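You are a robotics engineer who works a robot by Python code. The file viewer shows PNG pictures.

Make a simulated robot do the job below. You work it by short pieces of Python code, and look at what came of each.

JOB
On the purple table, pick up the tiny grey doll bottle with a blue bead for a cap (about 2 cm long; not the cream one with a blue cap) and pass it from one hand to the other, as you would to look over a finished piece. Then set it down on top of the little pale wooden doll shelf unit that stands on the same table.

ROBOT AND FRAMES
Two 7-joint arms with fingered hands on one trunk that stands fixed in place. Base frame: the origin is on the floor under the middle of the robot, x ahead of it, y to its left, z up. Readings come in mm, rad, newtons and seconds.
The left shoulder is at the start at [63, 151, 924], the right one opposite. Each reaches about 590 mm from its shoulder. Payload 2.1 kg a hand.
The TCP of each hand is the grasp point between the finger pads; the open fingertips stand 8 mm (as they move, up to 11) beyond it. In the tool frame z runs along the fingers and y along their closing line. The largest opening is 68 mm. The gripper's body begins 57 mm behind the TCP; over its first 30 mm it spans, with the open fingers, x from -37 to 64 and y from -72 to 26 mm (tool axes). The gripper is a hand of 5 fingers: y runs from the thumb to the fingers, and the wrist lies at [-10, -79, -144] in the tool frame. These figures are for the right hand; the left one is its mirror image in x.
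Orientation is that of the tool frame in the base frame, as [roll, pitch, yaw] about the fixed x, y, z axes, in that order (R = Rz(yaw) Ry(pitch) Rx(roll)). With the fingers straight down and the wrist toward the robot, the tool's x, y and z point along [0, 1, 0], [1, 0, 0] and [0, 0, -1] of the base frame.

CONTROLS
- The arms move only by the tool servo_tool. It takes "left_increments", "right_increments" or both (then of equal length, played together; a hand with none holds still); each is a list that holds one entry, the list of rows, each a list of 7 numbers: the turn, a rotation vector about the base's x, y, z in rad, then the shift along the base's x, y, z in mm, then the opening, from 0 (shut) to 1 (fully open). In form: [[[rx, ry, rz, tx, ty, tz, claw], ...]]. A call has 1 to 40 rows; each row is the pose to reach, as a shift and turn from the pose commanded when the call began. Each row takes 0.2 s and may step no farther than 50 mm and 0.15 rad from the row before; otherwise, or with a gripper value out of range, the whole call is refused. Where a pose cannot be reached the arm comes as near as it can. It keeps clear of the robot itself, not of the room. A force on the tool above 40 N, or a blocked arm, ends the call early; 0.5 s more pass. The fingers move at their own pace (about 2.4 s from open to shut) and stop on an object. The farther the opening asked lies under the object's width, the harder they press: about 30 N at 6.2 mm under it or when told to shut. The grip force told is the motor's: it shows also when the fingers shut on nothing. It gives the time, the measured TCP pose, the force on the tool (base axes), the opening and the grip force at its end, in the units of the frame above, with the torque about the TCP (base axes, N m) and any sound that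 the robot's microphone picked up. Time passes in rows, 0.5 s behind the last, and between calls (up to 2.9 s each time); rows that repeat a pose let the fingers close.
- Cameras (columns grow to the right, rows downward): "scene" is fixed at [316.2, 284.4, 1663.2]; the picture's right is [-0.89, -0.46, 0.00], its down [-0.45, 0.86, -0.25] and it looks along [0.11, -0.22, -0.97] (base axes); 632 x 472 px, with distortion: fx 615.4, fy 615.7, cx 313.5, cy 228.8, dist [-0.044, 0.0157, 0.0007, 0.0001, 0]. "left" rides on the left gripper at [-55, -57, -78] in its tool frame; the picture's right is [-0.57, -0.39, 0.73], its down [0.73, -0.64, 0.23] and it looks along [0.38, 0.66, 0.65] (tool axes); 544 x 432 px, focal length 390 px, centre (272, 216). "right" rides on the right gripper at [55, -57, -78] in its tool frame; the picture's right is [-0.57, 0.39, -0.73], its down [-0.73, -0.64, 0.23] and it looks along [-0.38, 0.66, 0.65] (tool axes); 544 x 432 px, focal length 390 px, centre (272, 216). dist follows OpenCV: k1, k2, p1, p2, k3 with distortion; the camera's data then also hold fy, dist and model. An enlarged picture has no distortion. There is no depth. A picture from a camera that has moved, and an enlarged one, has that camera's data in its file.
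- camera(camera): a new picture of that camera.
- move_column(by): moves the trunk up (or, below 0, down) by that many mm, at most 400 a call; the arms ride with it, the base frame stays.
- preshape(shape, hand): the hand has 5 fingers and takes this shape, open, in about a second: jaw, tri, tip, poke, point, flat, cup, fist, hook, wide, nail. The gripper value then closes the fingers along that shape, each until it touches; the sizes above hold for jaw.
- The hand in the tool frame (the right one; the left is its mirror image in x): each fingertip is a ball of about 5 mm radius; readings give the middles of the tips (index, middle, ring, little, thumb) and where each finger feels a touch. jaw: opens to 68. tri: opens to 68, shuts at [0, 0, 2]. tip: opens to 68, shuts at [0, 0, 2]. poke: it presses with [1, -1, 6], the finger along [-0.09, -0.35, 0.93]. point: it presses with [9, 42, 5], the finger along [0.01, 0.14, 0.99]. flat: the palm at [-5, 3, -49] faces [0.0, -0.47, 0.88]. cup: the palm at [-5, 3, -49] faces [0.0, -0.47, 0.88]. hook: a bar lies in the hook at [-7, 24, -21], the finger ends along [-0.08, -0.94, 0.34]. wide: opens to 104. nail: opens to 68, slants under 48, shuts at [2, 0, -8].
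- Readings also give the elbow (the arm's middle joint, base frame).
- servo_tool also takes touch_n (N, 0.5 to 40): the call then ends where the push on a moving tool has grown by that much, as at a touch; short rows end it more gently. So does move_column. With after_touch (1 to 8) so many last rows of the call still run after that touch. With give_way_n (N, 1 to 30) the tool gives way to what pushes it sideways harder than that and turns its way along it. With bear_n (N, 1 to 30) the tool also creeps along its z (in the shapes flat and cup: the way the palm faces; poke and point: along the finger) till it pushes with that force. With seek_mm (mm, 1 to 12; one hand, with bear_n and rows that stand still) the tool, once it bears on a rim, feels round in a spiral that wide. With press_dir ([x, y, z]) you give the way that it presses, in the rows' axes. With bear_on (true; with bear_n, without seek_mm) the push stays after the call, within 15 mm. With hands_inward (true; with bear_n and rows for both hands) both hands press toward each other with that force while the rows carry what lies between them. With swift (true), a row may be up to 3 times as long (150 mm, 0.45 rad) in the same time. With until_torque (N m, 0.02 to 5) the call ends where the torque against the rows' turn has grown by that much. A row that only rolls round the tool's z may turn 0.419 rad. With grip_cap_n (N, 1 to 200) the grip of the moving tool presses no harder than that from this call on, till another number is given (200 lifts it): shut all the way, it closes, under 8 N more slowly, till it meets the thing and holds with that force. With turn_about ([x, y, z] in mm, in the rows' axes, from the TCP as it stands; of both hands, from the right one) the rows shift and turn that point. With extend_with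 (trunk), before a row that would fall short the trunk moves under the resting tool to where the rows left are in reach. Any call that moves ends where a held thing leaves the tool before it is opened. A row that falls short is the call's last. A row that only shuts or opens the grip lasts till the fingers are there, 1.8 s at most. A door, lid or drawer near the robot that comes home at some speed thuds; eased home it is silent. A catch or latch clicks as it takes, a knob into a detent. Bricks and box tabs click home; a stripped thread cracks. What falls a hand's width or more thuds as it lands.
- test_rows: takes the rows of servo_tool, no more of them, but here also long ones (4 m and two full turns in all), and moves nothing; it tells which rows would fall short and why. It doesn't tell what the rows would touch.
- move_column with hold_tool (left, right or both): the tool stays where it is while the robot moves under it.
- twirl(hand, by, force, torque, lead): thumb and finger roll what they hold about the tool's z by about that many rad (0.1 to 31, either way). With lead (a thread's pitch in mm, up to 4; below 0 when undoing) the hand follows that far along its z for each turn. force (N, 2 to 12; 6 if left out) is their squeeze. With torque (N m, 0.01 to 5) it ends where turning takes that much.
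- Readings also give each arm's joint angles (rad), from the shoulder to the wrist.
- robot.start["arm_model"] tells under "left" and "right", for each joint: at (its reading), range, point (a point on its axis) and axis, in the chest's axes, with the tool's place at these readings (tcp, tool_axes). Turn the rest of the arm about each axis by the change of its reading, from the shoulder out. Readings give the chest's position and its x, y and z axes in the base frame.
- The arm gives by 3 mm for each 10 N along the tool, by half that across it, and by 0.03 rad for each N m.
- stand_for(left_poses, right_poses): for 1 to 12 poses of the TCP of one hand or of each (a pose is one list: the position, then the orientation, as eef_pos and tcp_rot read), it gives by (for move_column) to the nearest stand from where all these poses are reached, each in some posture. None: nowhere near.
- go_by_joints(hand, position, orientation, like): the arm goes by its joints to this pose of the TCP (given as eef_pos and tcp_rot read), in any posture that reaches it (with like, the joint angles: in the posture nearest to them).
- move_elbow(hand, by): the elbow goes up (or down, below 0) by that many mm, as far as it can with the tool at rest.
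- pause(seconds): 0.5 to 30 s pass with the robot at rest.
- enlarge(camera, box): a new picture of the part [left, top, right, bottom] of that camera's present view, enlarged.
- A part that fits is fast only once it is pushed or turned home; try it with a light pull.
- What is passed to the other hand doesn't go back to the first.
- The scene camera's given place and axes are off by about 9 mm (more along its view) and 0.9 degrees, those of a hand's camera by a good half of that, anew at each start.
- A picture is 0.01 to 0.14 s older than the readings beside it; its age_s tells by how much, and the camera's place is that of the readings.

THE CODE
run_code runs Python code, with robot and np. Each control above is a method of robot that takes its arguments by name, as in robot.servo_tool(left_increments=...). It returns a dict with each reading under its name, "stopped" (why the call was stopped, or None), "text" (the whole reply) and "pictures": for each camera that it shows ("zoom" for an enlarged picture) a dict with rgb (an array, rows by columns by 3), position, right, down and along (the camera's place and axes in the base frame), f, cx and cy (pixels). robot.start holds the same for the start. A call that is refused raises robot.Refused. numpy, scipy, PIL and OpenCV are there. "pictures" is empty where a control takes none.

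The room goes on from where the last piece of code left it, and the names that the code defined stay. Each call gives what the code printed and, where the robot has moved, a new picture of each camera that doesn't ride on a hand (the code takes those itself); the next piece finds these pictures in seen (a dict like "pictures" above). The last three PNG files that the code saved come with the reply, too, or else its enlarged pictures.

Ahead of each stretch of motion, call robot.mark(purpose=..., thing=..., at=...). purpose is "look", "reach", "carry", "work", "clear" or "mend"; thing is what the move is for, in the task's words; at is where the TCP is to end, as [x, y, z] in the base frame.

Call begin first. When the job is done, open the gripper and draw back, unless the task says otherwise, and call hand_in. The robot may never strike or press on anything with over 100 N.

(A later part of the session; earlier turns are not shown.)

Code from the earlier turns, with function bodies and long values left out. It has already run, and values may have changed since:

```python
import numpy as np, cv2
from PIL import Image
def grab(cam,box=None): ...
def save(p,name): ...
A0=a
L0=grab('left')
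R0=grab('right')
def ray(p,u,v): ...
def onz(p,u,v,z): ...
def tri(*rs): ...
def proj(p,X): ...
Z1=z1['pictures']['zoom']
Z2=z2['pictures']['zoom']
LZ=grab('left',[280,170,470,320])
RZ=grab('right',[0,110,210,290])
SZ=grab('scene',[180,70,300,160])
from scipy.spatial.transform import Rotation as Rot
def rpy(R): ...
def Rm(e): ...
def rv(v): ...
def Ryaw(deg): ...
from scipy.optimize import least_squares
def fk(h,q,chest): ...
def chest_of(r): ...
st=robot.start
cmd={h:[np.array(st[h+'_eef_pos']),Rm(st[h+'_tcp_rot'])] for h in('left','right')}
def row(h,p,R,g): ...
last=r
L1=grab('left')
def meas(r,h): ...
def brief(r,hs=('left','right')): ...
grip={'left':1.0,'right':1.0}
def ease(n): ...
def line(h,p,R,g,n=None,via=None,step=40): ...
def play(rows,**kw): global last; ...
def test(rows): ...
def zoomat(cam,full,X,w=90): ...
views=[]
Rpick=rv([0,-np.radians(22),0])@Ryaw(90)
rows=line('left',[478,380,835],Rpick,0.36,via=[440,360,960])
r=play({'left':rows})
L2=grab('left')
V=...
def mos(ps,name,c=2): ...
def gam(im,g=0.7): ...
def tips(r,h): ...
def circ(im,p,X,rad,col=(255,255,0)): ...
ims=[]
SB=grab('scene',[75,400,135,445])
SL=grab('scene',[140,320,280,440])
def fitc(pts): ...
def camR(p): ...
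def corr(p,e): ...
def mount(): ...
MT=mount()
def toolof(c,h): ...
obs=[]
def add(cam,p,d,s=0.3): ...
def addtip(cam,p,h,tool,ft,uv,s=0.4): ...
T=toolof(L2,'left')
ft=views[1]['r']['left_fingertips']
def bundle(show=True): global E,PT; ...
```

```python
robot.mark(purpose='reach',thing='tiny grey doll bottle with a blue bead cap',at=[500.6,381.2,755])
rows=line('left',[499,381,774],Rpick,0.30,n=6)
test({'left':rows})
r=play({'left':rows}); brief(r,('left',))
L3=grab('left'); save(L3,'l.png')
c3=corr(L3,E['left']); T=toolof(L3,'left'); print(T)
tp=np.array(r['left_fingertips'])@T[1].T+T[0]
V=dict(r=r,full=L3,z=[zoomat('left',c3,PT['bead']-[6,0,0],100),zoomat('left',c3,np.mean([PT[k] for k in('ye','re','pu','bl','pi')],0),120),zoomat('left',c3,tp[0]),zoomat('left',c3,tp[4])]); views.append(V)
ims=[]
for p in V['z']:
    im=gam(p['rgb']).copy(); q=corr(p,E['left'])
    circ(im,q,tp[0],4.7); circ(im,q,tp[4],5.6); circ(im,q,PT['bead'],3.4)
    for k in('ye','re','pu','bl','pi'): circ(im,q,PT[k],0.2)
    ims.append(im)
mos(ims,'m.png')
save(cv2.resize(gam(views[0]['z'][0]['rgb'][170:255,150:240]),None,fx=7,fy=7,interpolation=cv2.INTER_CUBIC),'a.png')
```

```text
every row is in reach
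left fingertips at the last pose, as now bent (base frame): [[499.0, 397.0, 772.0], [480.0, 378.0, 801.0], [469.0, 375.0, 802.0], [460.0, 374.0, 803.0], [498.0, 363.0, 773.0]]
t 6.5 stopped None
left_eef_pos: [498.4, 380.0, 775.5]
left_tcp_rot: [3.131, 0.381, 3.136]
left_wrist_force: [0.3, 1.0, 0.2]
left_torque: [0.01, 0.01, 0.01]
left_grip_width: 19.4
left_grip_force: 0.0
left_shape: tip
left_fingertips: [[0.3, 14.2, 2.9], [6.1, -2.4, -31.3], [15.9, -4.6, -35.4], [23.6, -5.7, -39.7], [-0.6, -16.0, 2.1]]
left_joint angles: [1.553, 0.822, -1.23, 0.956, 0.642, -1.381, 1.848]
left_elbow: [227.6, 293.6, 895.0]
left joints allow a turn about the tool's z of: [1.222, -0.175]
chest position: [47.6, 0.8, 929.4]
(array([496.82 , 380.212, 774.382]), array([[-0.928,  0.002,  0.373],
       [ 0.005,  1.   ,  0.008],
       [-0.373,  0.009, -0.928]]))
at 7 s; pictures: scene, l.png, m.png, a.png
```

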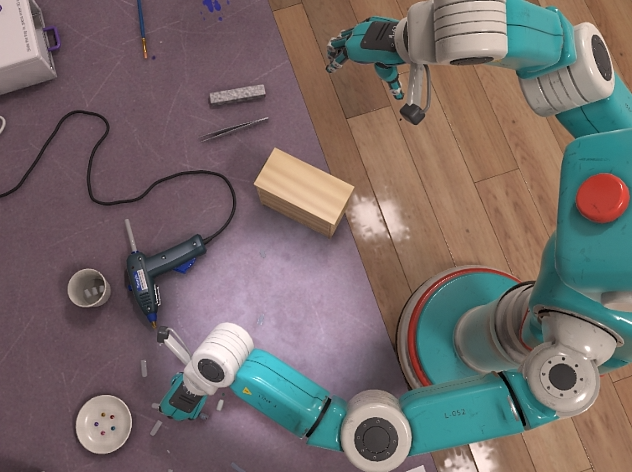

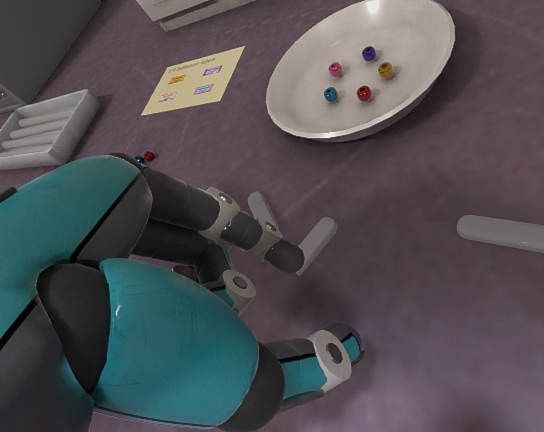

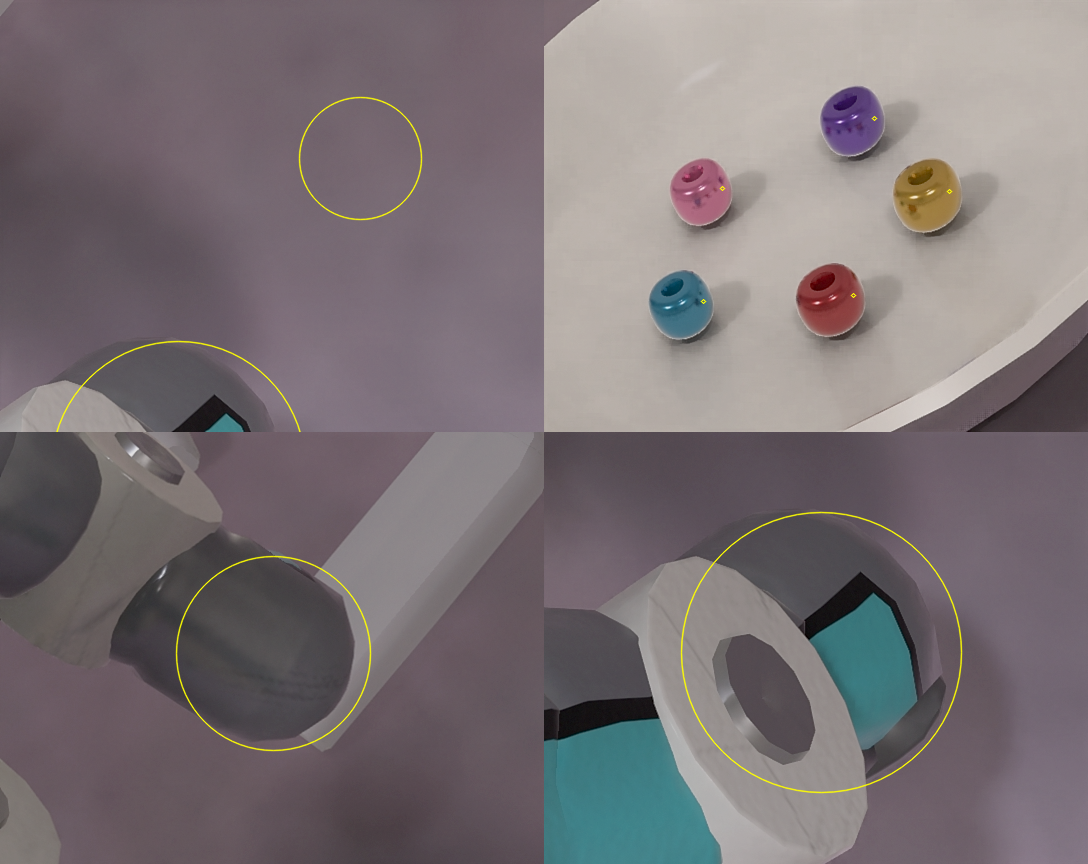

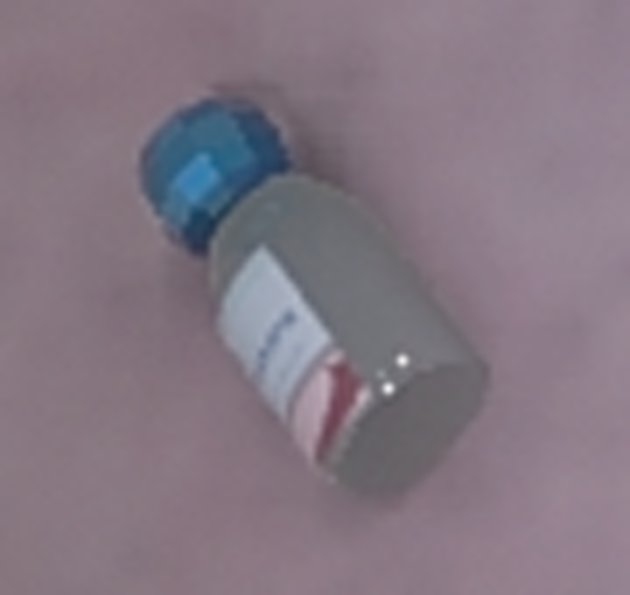

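```python
S2=grab('scene',[120,330,290,460]); save(S2,'a.png')
L3b=grab('left'); save(cv2.resize(gam(L3b['rgb']),None,fx=2,fy=2,interpolation=cv2.INTER_CUBIC),'l.png')
S3=grab('scene'); save(cv2.resize(S3['rgb'],None,fx=2,fy=2,interpolation=cv2.INTER_CUBIC),'s.png')
print(last['text'])
```

```text
time_s: 6.5
left_eef_pos: [498.4, 380.0, 775.5]
left_tcp_rot: [3.131, 0.381, 3.136]
left_wrist_force: [0.3, 1.0, 0.2]
left_torque: [0.01, 0.01, 0.01]
left_grip_width: 19.4
left_grip_force: 0.0
left_shape: tip
left_fingertips: [[0.3, 14.2, 2.9], [6.1, -2.4, -31.3], [15.9, -4.6, -35.4], [23.6, -5.7, -39.7], [-0.6, -16.0, 2.1]]
left_joint angles: [1.553, 0.822, -1.23, 0.956, 0.642, -1.381, 1.848]
left_elbow: [227.6, 293.6, 895.0]
right_eef_pos: [410.8, -21.2, 1075.4]
right_tcp_rot: [-3.14, 0.002, 1.571]
right_wrist_force: [0.0, 0.0, -0.5]
right_torque: [-0.01, 0.0, 0.03]
right_grip_width: 68.0
right_grip_force: 0.1
right_shape: jaw
right_fingertips: [[4.4, 37.8, 1.9], [-7.3, 39.2, 2.2], [-18.1, 39.4, 0.1], [-27.5, 37.7, -11.4], [-0.7, -39.2, 0.8]]
right_joint angles: [2.501, 0.003, -1.227, 0.649, -1.796, 1.848, -2.512]
right_elbow: [216.3, -126.3, 1077.2]
left joints allow a turn about the tool's z of: [1.222, -0.175]
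trunk travel left (down, up): [-167.0, 737.0]
chest position: [47.6, 0.8, 929.4]
chest axes: [[0.9805, -0.0003, -0.1967], [0.0, 1.0, -0.0017], [0.1967, 0.0016, 0.9805]]
at 7 s; pictures: a.png, l.png, s.png
```

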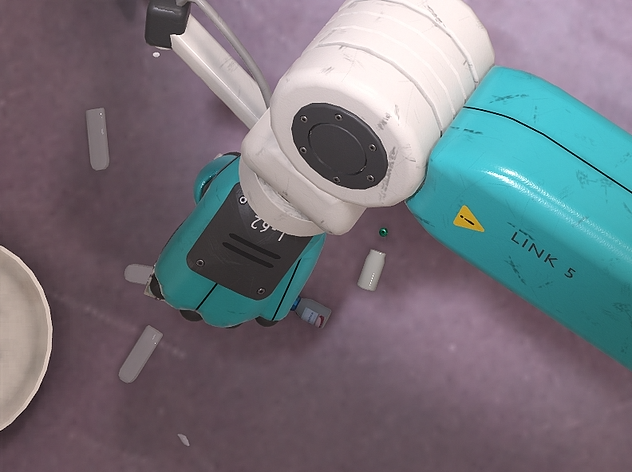

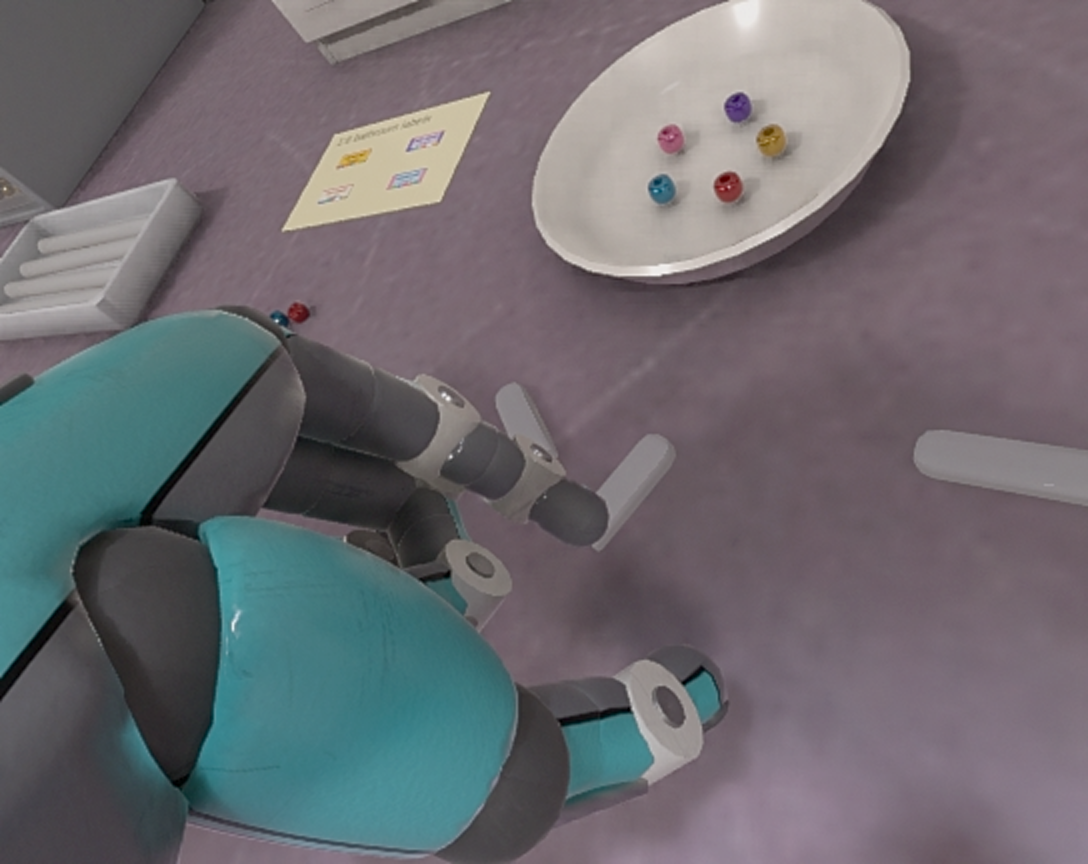

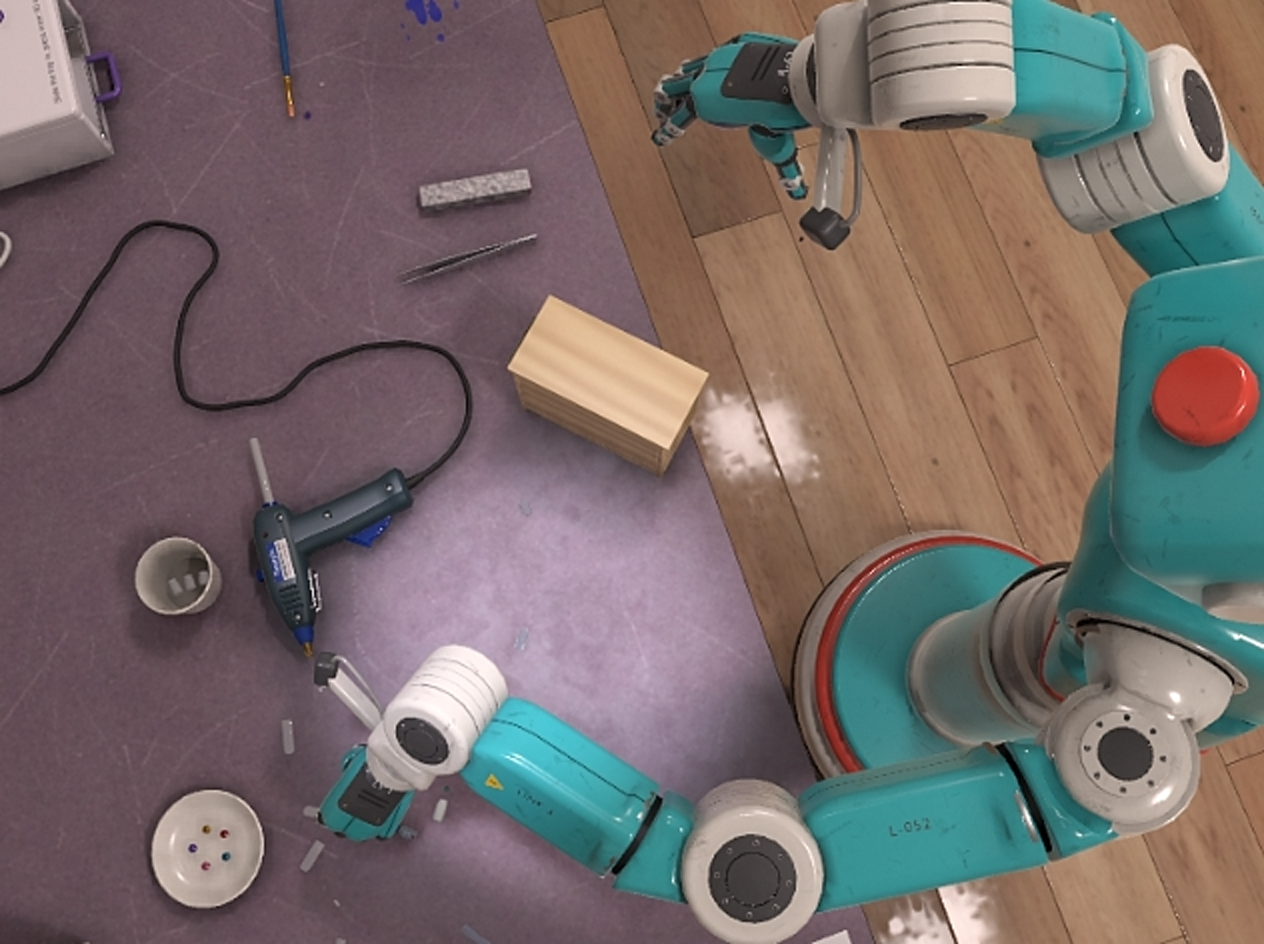

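```python
A1=grab('scene',[188,399,228,429]); save(gam(A1['rgb']),'a.png')
add('left',views[2]['z'][1],dict(ye=(383.5,195.5),re=(286.5,300),pu=(308.5,121),bl=(137.5,304.5),pi=(157,192)),0.2)
T=toolof(L3,'left'); ft=views[2]['r']['left_fingertips']
addtip('left',views[2]['z'][2],'left',T,ft[0],(262,217)); addtip('left',views[2]['z'][3],'left',T,ft[4],(250,223))
s_=bundle()
```

```text
cost 59.37387731256068 maxres 3.853027783006377
scene [ 0.006  0.01   0.026 -7.132  2.304  3.096] [0.005 0.005 0.003 4.697 4.492 3.519]
left [ 0.009 -0.002  0.023 -4.615  0.912  2.638] [0.001 0.001 0.003 0.248 0.306 1.159]
right [ 0.001 -0.007  0.004 -6.16  -1.824 -3.443] [0.006 0.005 0.005 2.428 2.844 3.558]
bead [512.238 378.698 754.755] [0.365 0.463 1.024]
bl [548.963 460.889 757.837] [0.324 0.556 1.018]
dot1 [493.448 316.608 749.051] [0.757 0.537 1.341]
dot2 [482.07  314.025 749.224] [0.769 0.533 1.373]
green [431.865 352.209 750.878] [0.662 0.518 1.368]
pi [558.842 472.853 757.791] [0.343 0.585 1.044]
pu [573.028 466.502 757.666] [0.37  0.61  1.047]
re [557.771 448.095 757.819] [0.346 0.566 1.009]
sh1 [512.841  15.448 848.161] [2.779 3.161 8.585]
sh2 [514.44   77.112 848.321] [2.364 2.24  7.507]
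tw1 [650.486  25.269 761.637] [4.302 3.252 9.465]
tw2 [644.776  31.564 761.056] [4.193 3.155 9.421]
tw3 [564.172 -52.2   766.841] [ 4.076  4.819 11.518]
ye [570.656 451.112 757.732] [0.373 0.595 1.026]
at 7 s; pictures: a.png
```

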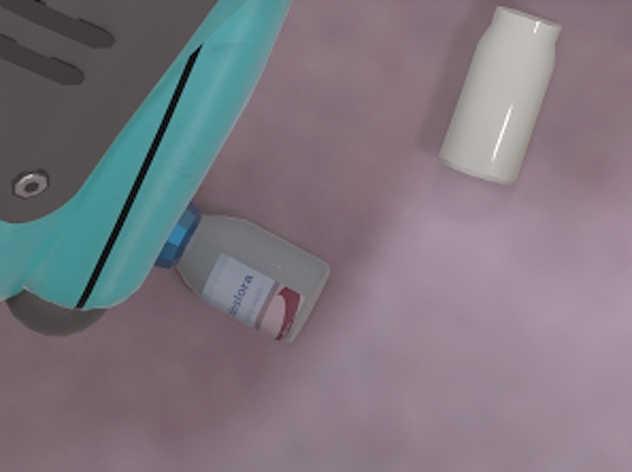

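```python
MT['left']=(np.array([-55,-57,-78.]),MT['left'][1]); MT['right']=(np.array([55,-57,-78.]),MT['right'][1])
POSE={}
def regpose(key,h,r,c):
    p1,R1=meas(r,h); p2,R2=toolof(c,h)
    POSE[key]=(h,(p1+p2)/2,Rot.from_matrix([R1,R2]).mean().as_matrix())
    print(key,p1,p2,Rot.from_matrix(R1@R2.T).as_rotvec())
regpose('L0','left',st,L0); regpose('L1','left',views[0]['r'],L1); regpose('L2','left',views[1]['r'],L2); regpose('L3','left',views[2]['r'],L3); regpose('R0','right',st,R0)
print(L3['position'],L3b['position'])
OB=[]
def add(key,p,d,s=0.25):
    for k,uv in d.items(): OB.append((key,p,k,np.array(uv,float),s))
def addtip(key,p,pk,ft,uv,s=0.4): OB.append((key,p,(pk,np.array(ft,float)),np.array(uv,float),s))
add('scene',Z1,dict(bead=(141,180),green=(369,212),dot1=(269,50),dot2=(299,57)))
add('scene',SB,dict(ye=(298,154),re=(391,176),pu=(226,253),bl=(400,294),pi=(292,345)))
add('L0',LZ,dict(bead=(121,171),green=(288,271),dot1=(255.5,84),dot2=(278,97)),0.4)
add('L1',views[0]['z'][0],dict(bead=(180.5,194.5),green=(409,331),dot1=(365.5,73.5),dot2=(396,92)))
add('L1',views[0]['z'][1],dict(ye=(268.5,244),re=(294,269),pu=(234.5,279),bl=(280.5,327),pi=(241,332)))
add('L2',views[1]['z'][0],dict(bead=(337,171)),0.15)
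add('L2',views[1]['z'][1],dict(ye=(419,203),re=(319,315),pu=(321,105),bl=(141,304),pi=(147.5,172)),0.15)
add('L3',views[2]['z'][1],dict(ye=(383.5,195.5),re=(286.5,300),pu=(308.5,121),bl=(137.5,304.5),pi=(157,192)),0.15)
for key,v,a_,b_ in [('L2',views[1],(283,278),(258,224)),('L3',views[2],(262,217),(250,224))]:
    ft=v['r']['left_fingertips']; addtip(key,v['z'][2],key,ft[0],a_); addtip(key,v['z'][3],key,ft[4],b_)
add('scene',SZ,dict(tw1=(92,355),tw2=(99,381),tw3=(463,251)),0.5); add('R0',RZ,dict(tw1=(330,72),tw2=(313,68),tw3=(338,302)),0.5)
add('scene',Z2,dict(sh1=(177,69),sh2=(94,213)),0.5); add('R0',RZ,dict(sh1=(227,214),sh2=(84,63)),0.5)
def camat(p,h,tool,e):
    t,M=MT[h]; C=tool[1]@M; q=dict(p); q['position']=tool[0]+tool[1]@t+C@e[3:]
    q['right'],q['down'],q['along']=(C@rv(e[:3])).T; return q
def cam(key,p): return corr(p,E['scene']) if key=='scene' else camat(p,POSE[key][0],TP.get(key,POSE[key][1:]),E[POSE[key][0]])
def bundle(show=True):
    global E,PT,TP
    names=sorted({o[2] for o in OB if isinstance(o[2],str)}); cams=['scene','left','right']; keys=list(POSE)
    n0=18+6*len(keys); x0=[0.]*n0
    for n in names: x0+=list(tri(*[ray(o[1],*o[3]) for o in OB if isinstance(o[2],str) and o[2]==n])[0])
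    def un(x): return {c:x[6*i:6*i+6] for i,c in enumerate(cams)},{k:x[18+6*i:24+6*i] for i,k in enumerate(keys)},{n:x[n0+3*i:n0+3+3*i] for i,n in enumerate(names)}
    def tps(D): return {k:(POSE[k][1]+D[k][3:],rv(D[k][:3])@POSE[k][2]) for k in keys}
    def res(x):
        E,D,P=un(x); out=[]; T=tps(D); cache={}
        for c,p,k,uv,s in OB:
            X=P[k] if isinstance(k,str) else T[k[0]][0]+T[k[0]][1]@k[1]
            if id(p) not in cache: cache[id(p)]=corr(p,E[c]) if c=='scene' else camat(p,POSE[c][0],T[c],E[POSE[c][0]])
            q=cache[id(p)]; d=(X-q['position'])@q['along']
            out+=list((proj(q,X)-uv)*d/p['f']/s)
        for c in cams:
            k=1 if c=='scene' else 0.55
            out+=list(E[c][:3]/(0.011*k))+list(E[c][3:]/(np.array([6,6,8])*k))
        for k in keys: out+=list(D[k][:3]/0.003)+list(D[k][3:]/0.6)
        return np.array(out)
    s=least_squares(res,np.array(x0),x_scale='jac',max_nfev=12); E,D,PT=un(s.x); TP=tps(D)
    sd=np.sqrt(np.diag(np.linalg.inv(s.jac.T@s.jac))); Es,Ds,Ps=un(sd)
    if show:
        print('cost',s.cost,'maxres',np.abs(s.fun).max())
        for c in cams: print(c,E[c],Es[c])
        for k in keys: print(k,D[k],TP[k][0])
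        for n in names: print(n,PT[n],Ps[n])
    return s
s_=bundle()
zb=PT['bead'][2]
for n,p,uv in [('old base1',A0,(432,242)),('old base2',A0,(389,322)),('old bead',A0,(268,205)),('base1',A1,(331,263)),('base2',A1,(290,345)),('sh1',A1,(248,220)),('sh2',A1,(205,301)),('neck',A1,(187,240))]:
    print(n,onz(cam('scene',p),*uv,zb))
```

```text
L0 [ 303.3  284.2 1003.8] [ 302.449  284.636 1003.745] [0.001 0.003 0.   ]
L1 [ 303.6  284.3 1003.3] [ 302.761  284.672 1003.236] [ 0.     0.002 -0.   ]
L2 [477.3 379.8 835.2] [477.332 380.587 834.376] [ 0.002 -0.     0.001]
L3 [498.4 380.  775.5] [496.968 380.384 774.238] [ 0.001  0.001 -0.   ]
R0 [ 410.9  -20.7 1077.1] [ 412.49   -19.276 1077.242] [ 0.002 -0.003  0.   ]
[518.8 322.5 866.6] [518.8 322.5 866.6]
cost 10.848337513752064 maxres 1.9764229503957802
scene [ 0.009 -0.001  0.01  -0.802  3.007 -1.362] [0.005 0.005 0.004 4.808 4.594 3.851]
left [-0.    -0.002  0.001 -4.741  0.95   5.823] [0.003 0.003 0.004 0.354 0.446 1.205]
right [ 0.004 -0.008  0.    -3.313 -2.566 -0.074] [0.006 0.005 0.005 2.512 2.88  3.645]
L0 [-0.    -0.     0.     0.037 -0.024  0.05 ] [ 302.912  284.394 1003.822]
L1 [-0.    -0.     0.    -0.056 -0.079  0.032] [ 303.125  284.407 1003.3  ]
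L2 [ 0.001  0.     0.    -0.38   0.185  0.223] [476.936 380.378 835.011]
L3 [-0.001  0.    -0.001  0.395 -0.237 -0.246] [498.078 379.955 774.623]
R0 [ 0.001  0.001  0.001  0.011  0.125 -0.06 ] [ 411.706  -19.863 1077.111]
bead [512.416 381.244 751.807] [0.576 0.811 1.492]
bl [548.389 465.675 753.399] [0.691 1.102 1.577]
dot1 [494.104 318.745 748.572] [0.801 0.776 1.684]
dot2 [482.669 315.878 748.963] [0.808 0.766 1.679]
green [431.7   353.07  750.034] [0.725 0.796 1.548]
pi [558.156 477.988 753.418] [0.753 1.161 1.615]
pu [572.733 471.898 753.388] [0.812 1.18  1.652]
re [557.654 452.974 753.386] [0.717 1.096 1.605]
sh1 [520.664  12.93  839.09 ] [3.22  3.307 9.189]
sh2 [520.613  76.243 841.725] [2.681 2.318 7.891]
tw1 [662.605  24.273 749.118] [ 4.969  3.433 10.32 ]
tw2 [656.539  30.709 748.755] [ 4.837  3.325 10.256]
tw3 [576.759 -57.548 749.888] [ 4.895  5.241 12.9  ]
ye [570.698 456.318 753.384] [0.787 1.136 1.645]
old base1 [496.719 377.225 751.807]
old base2 [496.66  385.376 751.807]
old bead [512.256 381.316 751.807]
base1 [435.141 388.337 751.807]
base2 [434.956 396.445 751.807]
sh1 [443.954 388.497 751.807]
sh2 [443.96  396.62  751.807]
neck [448.155 392.638 751.807]
at 7 s; pictures: none, as the robot has not moved
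```

```python
for uv in [(442,160),(513,183),(498,8),(560,25)]: print('white',onz(cam('scene',A1),*uv,zb))
Rpick=rv([0,-np.radians(14),0])@Ryaw(90.5)
robot.mark(purpose='reach',thing='tiny grey doll bottle with a blue bead cap',at=[439,393,756])
rows=line('left',[439,393.5,771],Rpick,0.30,n=6,via=[462,389,782])
r=play({'left':rows}); brief(r,('left',))
L4=grab('left'); save(L4,'l.png'); regpose('L4','left',r,L4)
c=cam('L4',L4); T=POSE['L4'][1:]
tp=np.array(r['left_fingertips'])@T[1].T+T[0]; print(tp)
base=np.array([435.05,392.4,zb]); ax=np.array([1,0.018,0])
V=dict(r=r,full=L4,z=[zoomat('left',c,base+9*ax,100),zoomat('left',c,np.mean([PT[k] for k in('ye','re','pu','bl','pi')],0),120),zoomat('left',c,tp[0]),zoomat('left',c,tp[4])]); views.append(V)
ims=[]
for p in V['z']:
    im=gam(p['rgb']).copy(); q=cam('L4',p)
    circ(im,q,tp[0],4.7); circ(im,q,tp[4],5.6); circ(im,q,base+15.6*ax,3.4); circ(im,q,base,0.2)
    for k in('ye','re','pu','bl','pi'): circ(im,q,PT[k],0.2)
    ims.append(im)
mos(ims,'m.png')
```

```text
white [430.405 375.58  751.807]
white [423.469 374.375 751.807]
white [432.41  361.22  751.807]
white [426.463 359.927 751.807]
t 8.2 stopped None
left_eef_pos: [435.8, 393.8, 772.4]
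left_tcp_rot: [3.141, 0.247, -3.136]
left_wrist_force: [0.3, -0.2, 0.0]
left_torque: [0.03, 0.01, 0.03]
left_grip_width: 19.4
left_grip_force: 0.1
left_shape: tip
left_fingertips: [[0.3, 14.2, 2.9], [6.1, -2.4, -31.3], [15.9, -4.6, -35.4], [23.6, -5.7, -39.7], [-0.6, -16.0, 2.1]]
left_joint angles: [1.527, 1.075, -1.274, 1.318, 0.756, -1.557, 1.868]
left_elbow: [187.4, 331.2, 901.7]
left joints allow a turn about the tool's z of: [1.396, -0.698]
chest position: [47.2, 1.1, 929.6]
L4 [435.8 393.8 772.4] [438.161 393.82  770.535] [0.001 0.001 0.003]
[[437.338 408.011 768.58 ]
 [423.409 391.355 800.32 ]
 [412.913 389.11  801.895]
 [404.399 387.973 804.177]
 [438.146 377.815 769.581]]
at 8 s; pictures: scene, l.png, m.png
```

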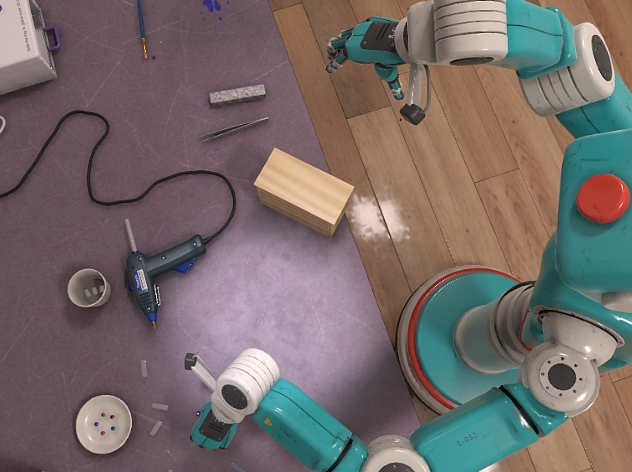

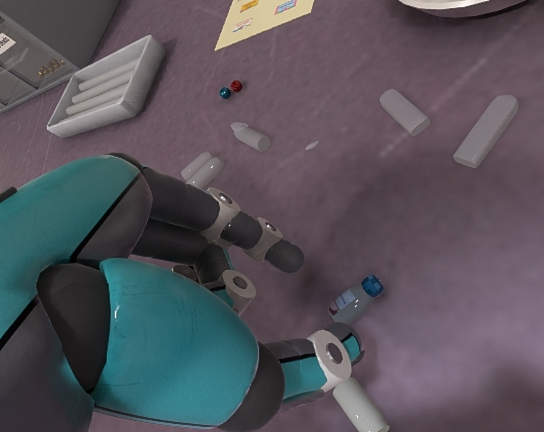

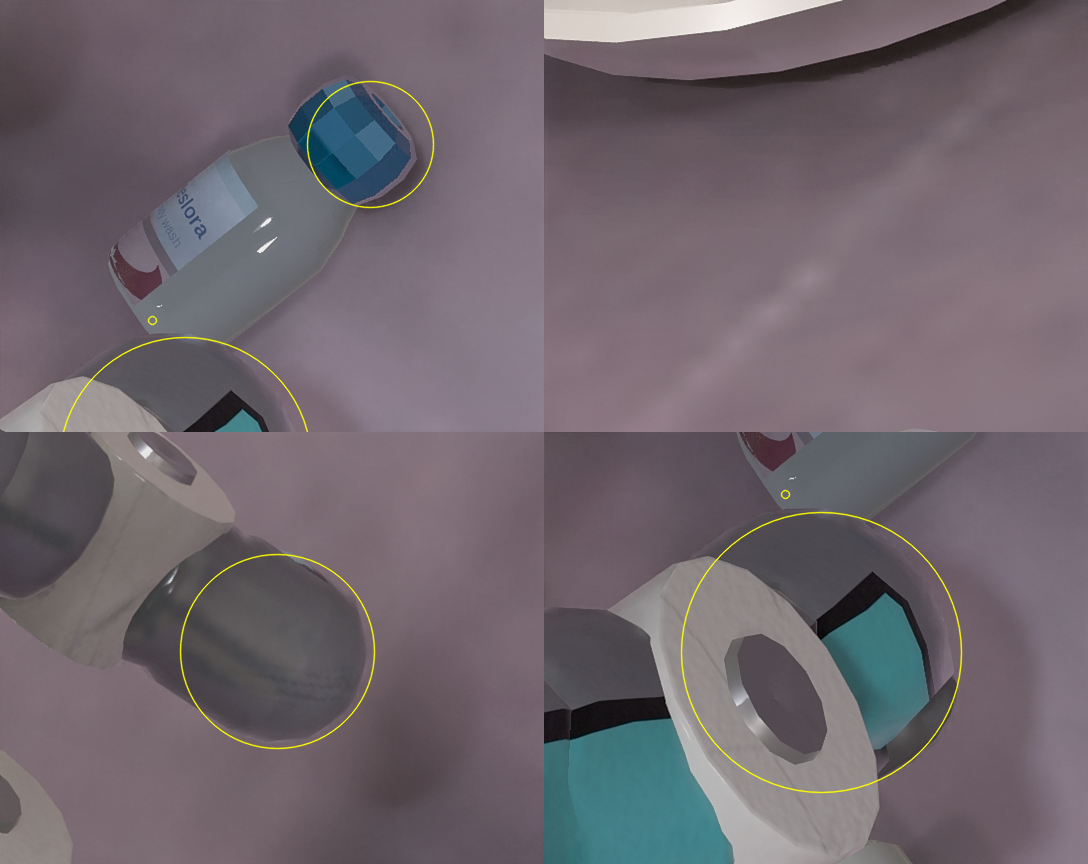

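```python
print(onz(cam('L4',V['z'][0]),352,141,zb))
p0,R_=cmd['left']
rows=[row('left',p0+[0.8*min(1,d/10),-0.5*min(1,d/10),-d],R_,0.30) for d in (3,7,10,12,13,13.8,14.6,15.4,16.2,17,17.8,18.6,19.4,20.2,21)]
r=play({'left':rows},touch_n=1.5); brief(r,('left',))
L5=grab('left'); save(L5,'l.png'); regpose('L5','left',r,L5)
a=grab('left',[250,230,400,350]); save(gam(a['rgb']),'a.png'); L5z=a
```

```text
[449.941 393.445 751.807]
t 10.4 stopped stopped in row 9 (left hand): the force on the tool changed by as much as was asked; the commanded pose now lies on the row's line, as far along as the tool got
left_eef_pos: [438.3, 392.3, 757.8]
left_tcp_rot: [3.141, 0.247, -3.136]
left_wrist_force: [-0.1, 0.0, 0.7]
left_torque: [0.05, 0.02, -0.02]
left_grip_width: 18.8
left_grip_force: 0.1
left_shape: tip
left_fingertips: [[0.3, 14.2, 2.9], [6.1, -2.4, -31.3], [15.9, -4.6, -35.4], [23.6, -5.7, -39.7], [-0.2, -15.2, 2.1]]
left_touch: [[4.4, 16.2, 6.7], -, -, -, [4.1, -16.4, 7.3]]
left_joint angles: [1.491, 1.065, -1.278, 1.304, 0.745, -1.524, 1.89]
left_elbow: [187.8, 329.2, 899.5]
left joints allow a turn about the tool's z of: [1.396, -0.698]
chest position: [47.1, 1.0, 929.6]
stopped in row 9 (left hand): the force on the tool changed by as much as was asked; the commanded pose now lies on the row's line, as far along as the tool got
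L5 [438.3 392.3 757.8] [439.547 392.43  757.847] [0.001 0.001 0.003]
at 10 s; pictures: scene, l.png, a.png
```

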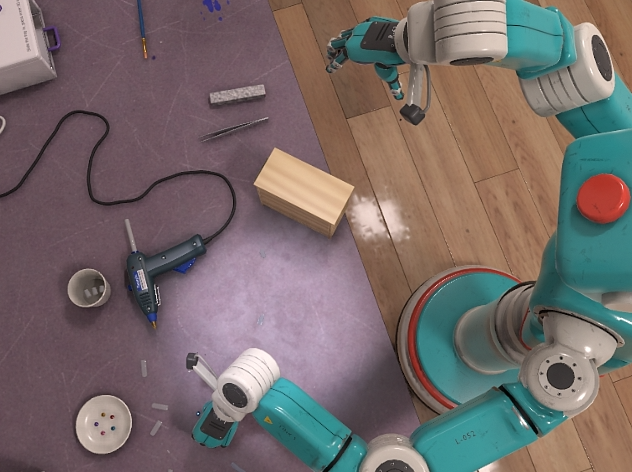

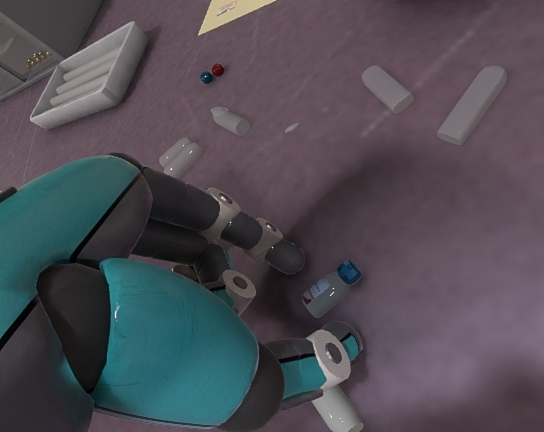

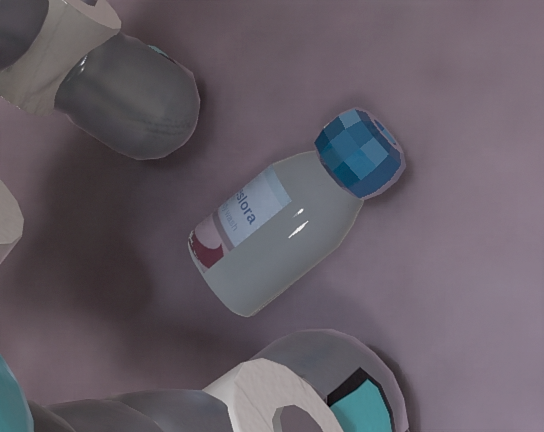

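```python
q=cam('L5',L5z); T=POSE['L5'][1:]
tp=np.array(last['left_fingertips'])@T[1].T+T[0]; print(tp[[0,4]])
for n,uv in [('bead',(360,153)),('b1',(187,245)),('b2',(248,319)),('s1',(268,167)),('s2',(338,247))]: print(n,onz(q,*uv,754.1))
print('idx',onz(q,145,104,754.9),'thumb',onz(q,323,415,755.8))
im=gam(L5z['rgb']).copy(); circ(im,q,tp[0],4.7); circ(im,q,tp[4],5.6)
cv2.line(im,tuple(proj(q,tp[0]).astype(int)),tuple(proj(q,tp[4]).astype(int)),(255,255,0),1); save(im,'a.png')
```

```text
[[439.28  406.567 754.938]
 [439.699 377.168 755.838]]
bead [451.419 391.352 754.1  ]
b1 [436.285 394.526 754.1  ]
b2 [437.644 386.584 754.1  ]
s1 [445.002 395.314 754.1  ]
s2 [446.22  386.626 754.1  ]
idx [439.277 406.66  754.9  ] thumb [439.499 376.909 755.8  ]
at 10 s; pictures: a.png
```

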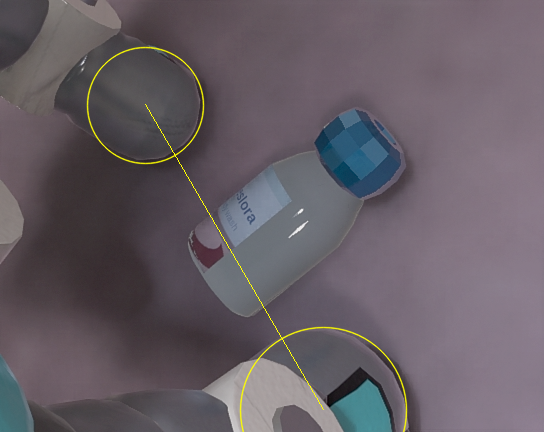

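```python
d=[0,0,0,0.7,-1.0,0.4]
r=play({'left':[d+[0.28]]+[d+[0.0]]*3},grip_cap_n=5); brief(r,('left',))
L6=grab('left'); regpose('L6','left',r,L6)
L6z=grab('left',[250,230,400,350]); save(gam(L6z['rgb']),'a.png')
```

```text
t 12.2 stopped None
left_eef_pos: [439.3, 390.6, 759.4]
left_tcp_rot: [3.141, 0.247, -3.136]
left_wrist_force: [-0.3, -0.8, 3.4]
left_mean force: [-0.23, -0.18, 2.82]
left_torque: [0.0, 0.02, 0.02]
left_grip_width: 0.6
left_grip_force: 5.0
left_shape: tip
left_fingertips: [[-2.6, 1.3, 1.9], [6.1, -1.3, -36.1], [15.6, -5.8, -40.3], [23.9, -5.6, -43.3], [-0.7, -5.8, 1.2]]
left_touch: [-, -, -, -, [-1.7, -1.5, 2.8]]
left_joint angles: [1.494, 1.058, -1.276, 1.297, 0.744, -1.527, 1.887]
left_elbow: [189.5, 329.4, 898.3]
left joints allow a turn about the tool's z of: [1.396, -0.698]
chest position: [47.0, 0.7, 928.6]
L6 [439.3 390.6 759.4] [439.325 391.64  760.199] [0.002 0.001 0.003]
at 12 s; pictures: scene, a.png
```

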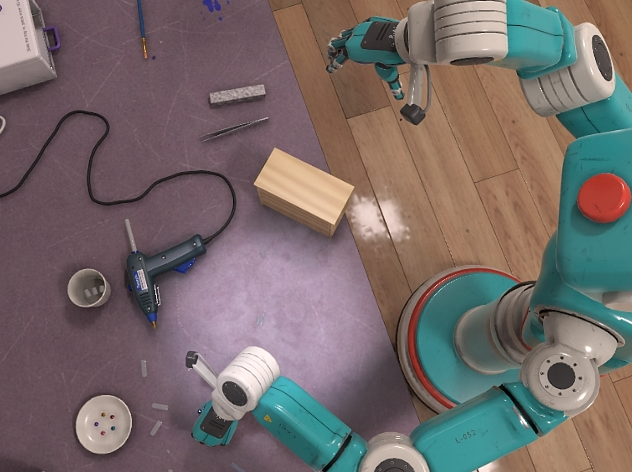

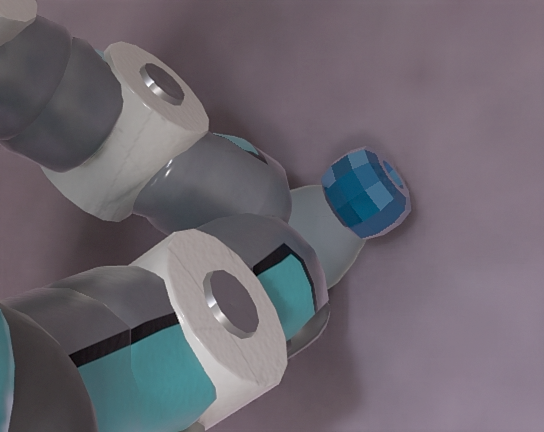

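```python
r=robot.pause(seconds=0.5); last=r; brief(r,('left',))
L7=grab('left'); regpose('L7','left',r,L7)
L7z=grab('left',[250,230,400,350]); q=cam('L7',L7z); T=POSE['L7'][1:]
tp=np.array(r['left_fingertips'])@T[1].T+T[0]; print(tp[[0,4]])
im=gam(L7z['rgb']).copy(); circ(im,q,tp[0],4.7); circ(im,q,tp[4],5.6)
b=grab('left',[290,255,380,327])
mos([im,gam(b['rgb'])],'a.png')
for z in (752,754.1,756,758): print(onz(q,367,192,z))
save(gam(grab('scene',[175,385,255,445])['rgb']),'b.png')
```

```text
t 12.7 stopped None
left_eef_pos: [439.4, 390.6, 759.4]
left_tcp_rot: [3.141, 0.247, -3.136]
left_wrist_force: [-0.1, -0.6, 4.2]
left_mean force: [-0.48, -0.05, 3.32]
left_torque: [0.01, 0.0, -0.02]
left_grip_width: 0.6
left_grip_force: 5.6
left_shape: tip
left_fingertips: [[-2.6, 1.3, 1.9], [6.0, -2.0, -36.1], [16.1, -2.3, -41.9], [24.2, -3.9, -44.6], [-0.7, -5.8, 1.2]]
left_touch: [-, -, -, -, [-1.0, -2.0, 3.4]]
left_joint angles: [1.494, 1.058, -1.276, 1.297, 0.744, -1.525, 1.887]
left_elbow: [189.5, 329.4, 898.3]
chest position: [47.0, 0.7, 928.6]
L7 [439.4 390.6 759.4] [439.326 391.635 760.195] [0.002 0.001 0.003]
[[442.343 392.43  758.591]
 [440.361 385.321 758.809]]
[449.854 389.469 752.   ]
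[450.267 388.362 754.1  ]
[450.64  387.361 756.   ]
[451.034 386.308 758.   ]
at 13 s; pictures: scene, a.png, b.png
```

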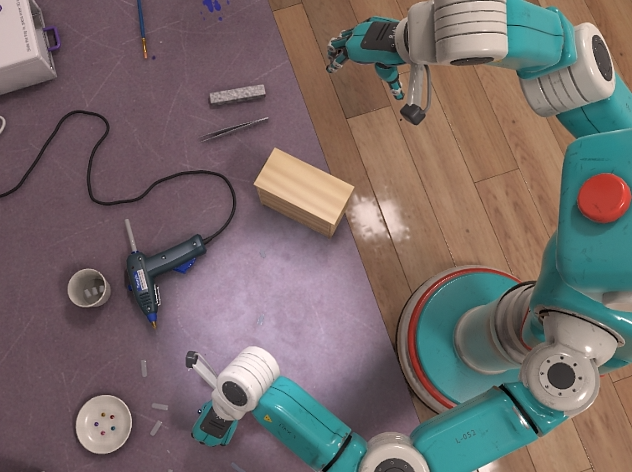

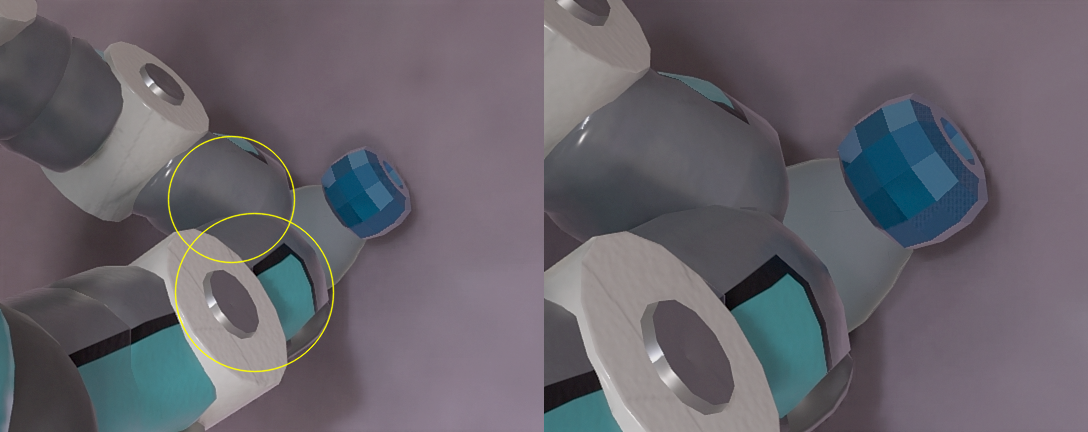

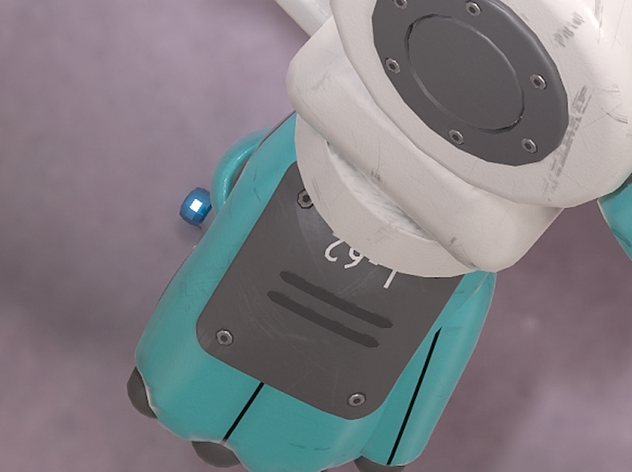

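```python
S7=grab('scene',[190,402,214,420]); save(gam(S7['rgb']),'b.png')
S7b=grab('scene',[175,385,255,445])
print(tri(ray(cam('scene',S7b),197,207),ray(cam('L7',L7z),367,192)))
print('before',tri(ray(cam('scene',A1),167,231),ray(cam('L5',L5z),360,153)), tri(ray(cam('scene',A1),167,231),ray(cam('L4',views[3]['z'][0]),352,141)))
print(T[0]+T[1]@[-1,-2,3.4])
print(last['text'])
```

```text
(array([449.946, 389.008, 752.764]), [0.08119903011602476, 0.08119903011600546])
before (array([450.598, 393.071, 750.697]), [0.2611321930879883, 0.2611321930880127]) (array([450.087, 392.682, 753.247]), [0.09926639342079503, 0.09926639342085955])
[441.174 389.124 756.747]
time_s: 12.7
left_eef_pos: [439.4, 390.6, 759.4]
left_tcp_rot: [3.141, 0.247, -3.136]
left_wrist_force: [-0.1, -0.6, 4.2]
left_mean force: [-0.48, -0.05, 3.32]
left_torque: [0.01, 0.0, -0.02]
left_grip_width: 0.6
left_grip_force: 5.6
left_shape: tip
left_fingertips: [[-2.6, 1.3, 1.9], [6.0, -2.0, -36.1], [16.1, -2.3, -41.9], [24.2, -3.9, -44.6], [-0.7, -5.8, 1.2]]
left_touch: [-, -, -, -, [-1.0, -2.0, 3.4]]
left_joint angles: [1.494, 1.058, -1.276, 1.297, 0.744, -1.525, 1.887]
left_elbow: [189.5, 329.4, 898.3]
right_eef_pos: [410.5, -21.3, 1075.2]
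right_tcp_rot: [-3.14, 0.002, 1.571]
right_wrist_force: [0.1, 0.5, 0.5]
right_mean force: [0.1, -0.04, 0.1]
right_torque: [0.01, 0.0, -0.02]
right_grip_width: 68.0
right_grip_force: 0.1
right_shape: jaw
right_fingertips: [[4.4, 37.8, 1.9], [-7.3, 39.2, 2.2], [-18.1, 39.4, 0.1], [-27.5, 37.7, -11.4], [-0.7, -39.2, 0.8]]
right_joint angles: [2.499, 0.002, -1.229, 0.648, -1.796, 1.847, -2.513]
right_elbow: [218.0, -124.9, 1080.0]
trunk travel left (down, up): [-168.0, 736.0]
chest position: [47.0, 0.7, 928.6]
chest axes: [[0.9807, -0.0003, -0.1956], [0.0, 1.0, -0.0013], [0.1956, 0.0013, 0.9807]]
at 13 s; pictures: b.png
```

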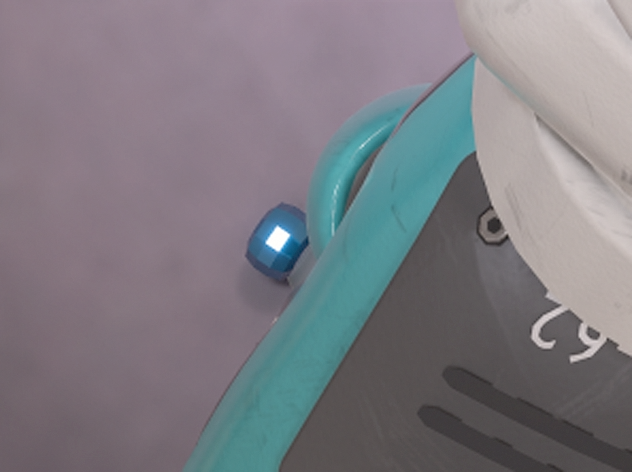

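```python
robot.mark(purpose='mend',thing='tiny grey doll bottle with a blue bead cap',at=[440,390,772])
Rpick=Ryaw(90.5); p0,R_=cmd['left']; print(p0)
w=Rot.from_matrix(Rpick@R_.T).as_rotvec()
rows=[row('left',p0+[0.5*s,-1*s,dz],rv(w*s)@R_,g) for dz,s,g in [(2,0,0),(4,0,0.05),(8,0.25,0.12),(12,0.65,0.2),(14,1,0.28)]]
r=play({'left':rows}); brief(r,('left',))
r=robot.preshape(shape='nail',hand='left'); last=r; brief(r,('left',)); grip['left']=1.0
L8=grab('left'); save(L8,'l.png'); regpose('L8','left',r,L8)
L8z=grab('left',[290,250,420,354]); save(gam(L8z['rgb']),'a.png')
S8=grab('scene',[188,399,228,429]); save(gam(S8['rgb']),'b.png')
```

```text
[439.  391.3 758.2]
t 14.1 stopped None
left_eef_pos: [441.2, 389.5, 772.3]
left_tcp_rot: [-3.141, -0.005, -3.128]
left_wrist_force: [0.8, -0.6, 0.2]
left_torque: [-0.02, 0.03, 0.01]
left_grip_width: 16.6
left_grip_force: 0.3
left_shape: tip
left_fingertips: [[-0.1, 14.0, 3.5], [5.8, -3.0, -30.6], [16.8, -5.3, -37.5], [24.0, -4.9, -39.9], [0.8, -13.3, 2.7]]
left_joint angles: [1.621, 0.852, -1.306, 0.944, 0.754, -1.681, 1.595]
left_elbow: [225.1, 301.5, 910.1]
left joints allow a turn about the tool's z of: [1.92, -0.175]
chest position: [48.9, 1.8, 927.5]
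t 15.0 stopped None
left_eef_pos: [440.7, 389.6, 772.3]
left_tcp_rot: [-3.141, -0.003, -3.128]
left_wrist_force: [-0.7, -0.1, 0.2]
left_torque: [-0.02, 0.02, -0.03]
left_grip_width: 67.6
left_grip_force: 0.0
left_shape: nail
left_fingertips: [[0.3, 37.0, -0.2], [5.8, -3.0, -30.6], [16.8, -5.3, -37.5], [24.0, -4.9, -39.9], [-0.1, -37.3, 0.0]]
left_joint angles: [1.62, 0.855, -1.306, 0.953, 0.754, -1.682, 1.6]
left_elbow: [226.2, 300.3, 909.6]
chest position: [48.8, 1.9, 927.5]
L8 [440.7 389.6 772.3] [438.322 390.37  771.438] [ 0.    -0.002  0.001]
at 15 s; pictures: scene, l.png, a.png, b.png
```

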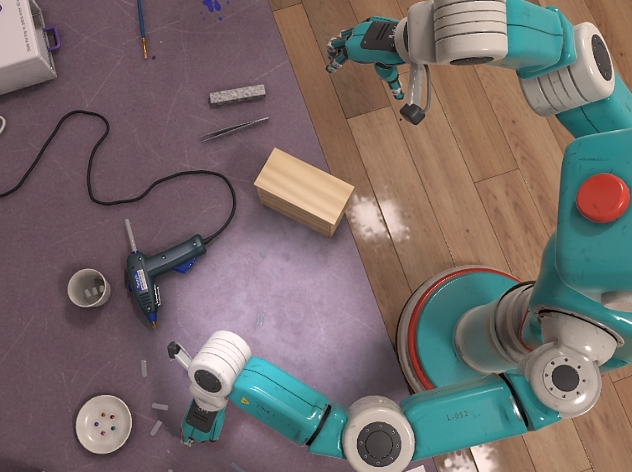

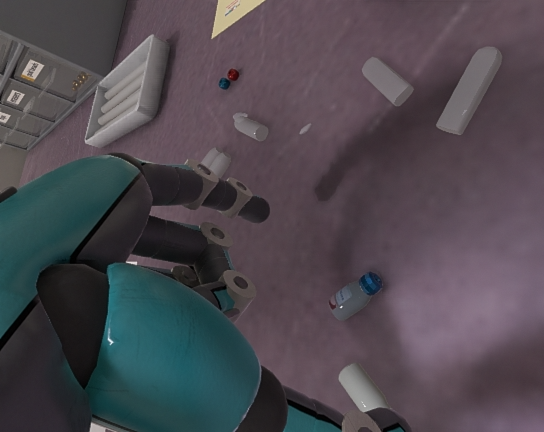

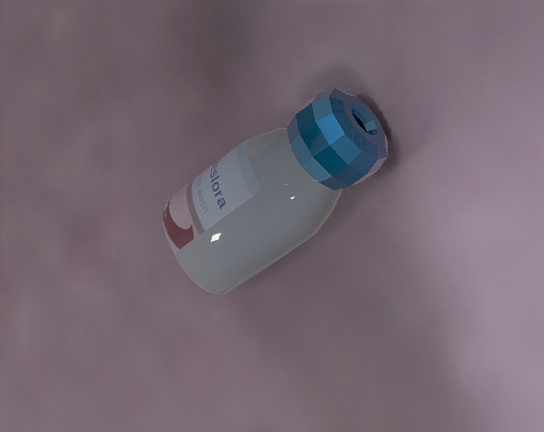

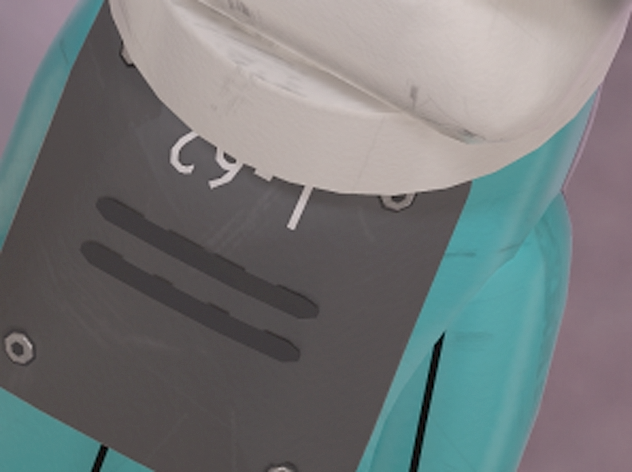

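```python
q=cam('L8',L8z)
for n,uv in [('bead',(338,139)),('b1',(163,213)),('b2',(225,292)),('s1',(245,140)),('s2',(315,231))]: print(n,onz(q,*uv,753.6))
print(POSE['L8'][1])
B=onz(q,338,139,753.6); dxy=(B+[-15.6+4.5-1.5,-0.2,0]-POSE['L8'][1])[:2]; print(dxy)
p0,R_=cmd['left']
robot.mark(purpose='reach',thing='tiny grey doll bottle with a blue bead cap',at=[float(p0[0]+dxy[0]),float(p0[1]+dxy[1]),749])
rows=line('left',p0+[dxy[0],dxy[1],-11],R_,0.30,n=9)
r=play({'left':rows}); brief(r,('left',))
L9=grab('left'); save(L9,'l.png'); regpose('L9','left',r,L9)
L9z=grab('left',[220,215,400,358]); q=cam('L9',L9z); T=POSE['L9'][1:]
tp=np.array(r['left_fingertips'])@T[1].T+T[0]; print(tp[[0,4]])
im=gam(L9z['rgb']).copy(); circ(im,q,tp[0],4.7); circ(im,q,tp[4],5.6); save(im,'a.png')
```

```text
bead [448.885 388.59  753.6  ]
b1 [434.053 394.227 753.6  ]
b2 [435.088 386.373 753.6  ]
s1 [442.985 393.59  753.6  ]
s2 [443.582 384.988 753.6  ]
[439.511 389.985 771.869]
[-3.226 -1.595]
t 17.7 stopped None
left_eef_pos: [436.7, 388.1, 761.0]
left_tcp_rot: [-3.141, -0.003, -3.128]
left_wrist_force: [0.4, -0.3, -0.5]
left_torque: [-0.01, 0.0, 0.0]
left_grip_width: 20.1
left_grip_force: 0.0
left_shape: nail
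left_fingertips: [[-1.1, 14.2, -7.9], [5.8, -3.0, -30.6], [16.8, -5.3, -37.5], [24.1, -4.8, -40.8], [-0.6, -15.4, -7.9]]
left_joint angles: [1.581, 0.876, -1.302, 0.997, 0.756, -1.674, 1.635]
left_elbow: [219.4, 304.4, 905.4]
left joints allow a turn about the tool's z of: [2.094, -0.175]
chest position: [48.8, 1.9, 927.5]
L9 [436.7 388.1 761. ] [437.43  388.736 760.337] [-0.     0.     0.002]
[[438.007 402.634 768.56 ]
 [437.882 373.03  768.572]]
at 18 s; pictures: scene, l.png, a.png
```

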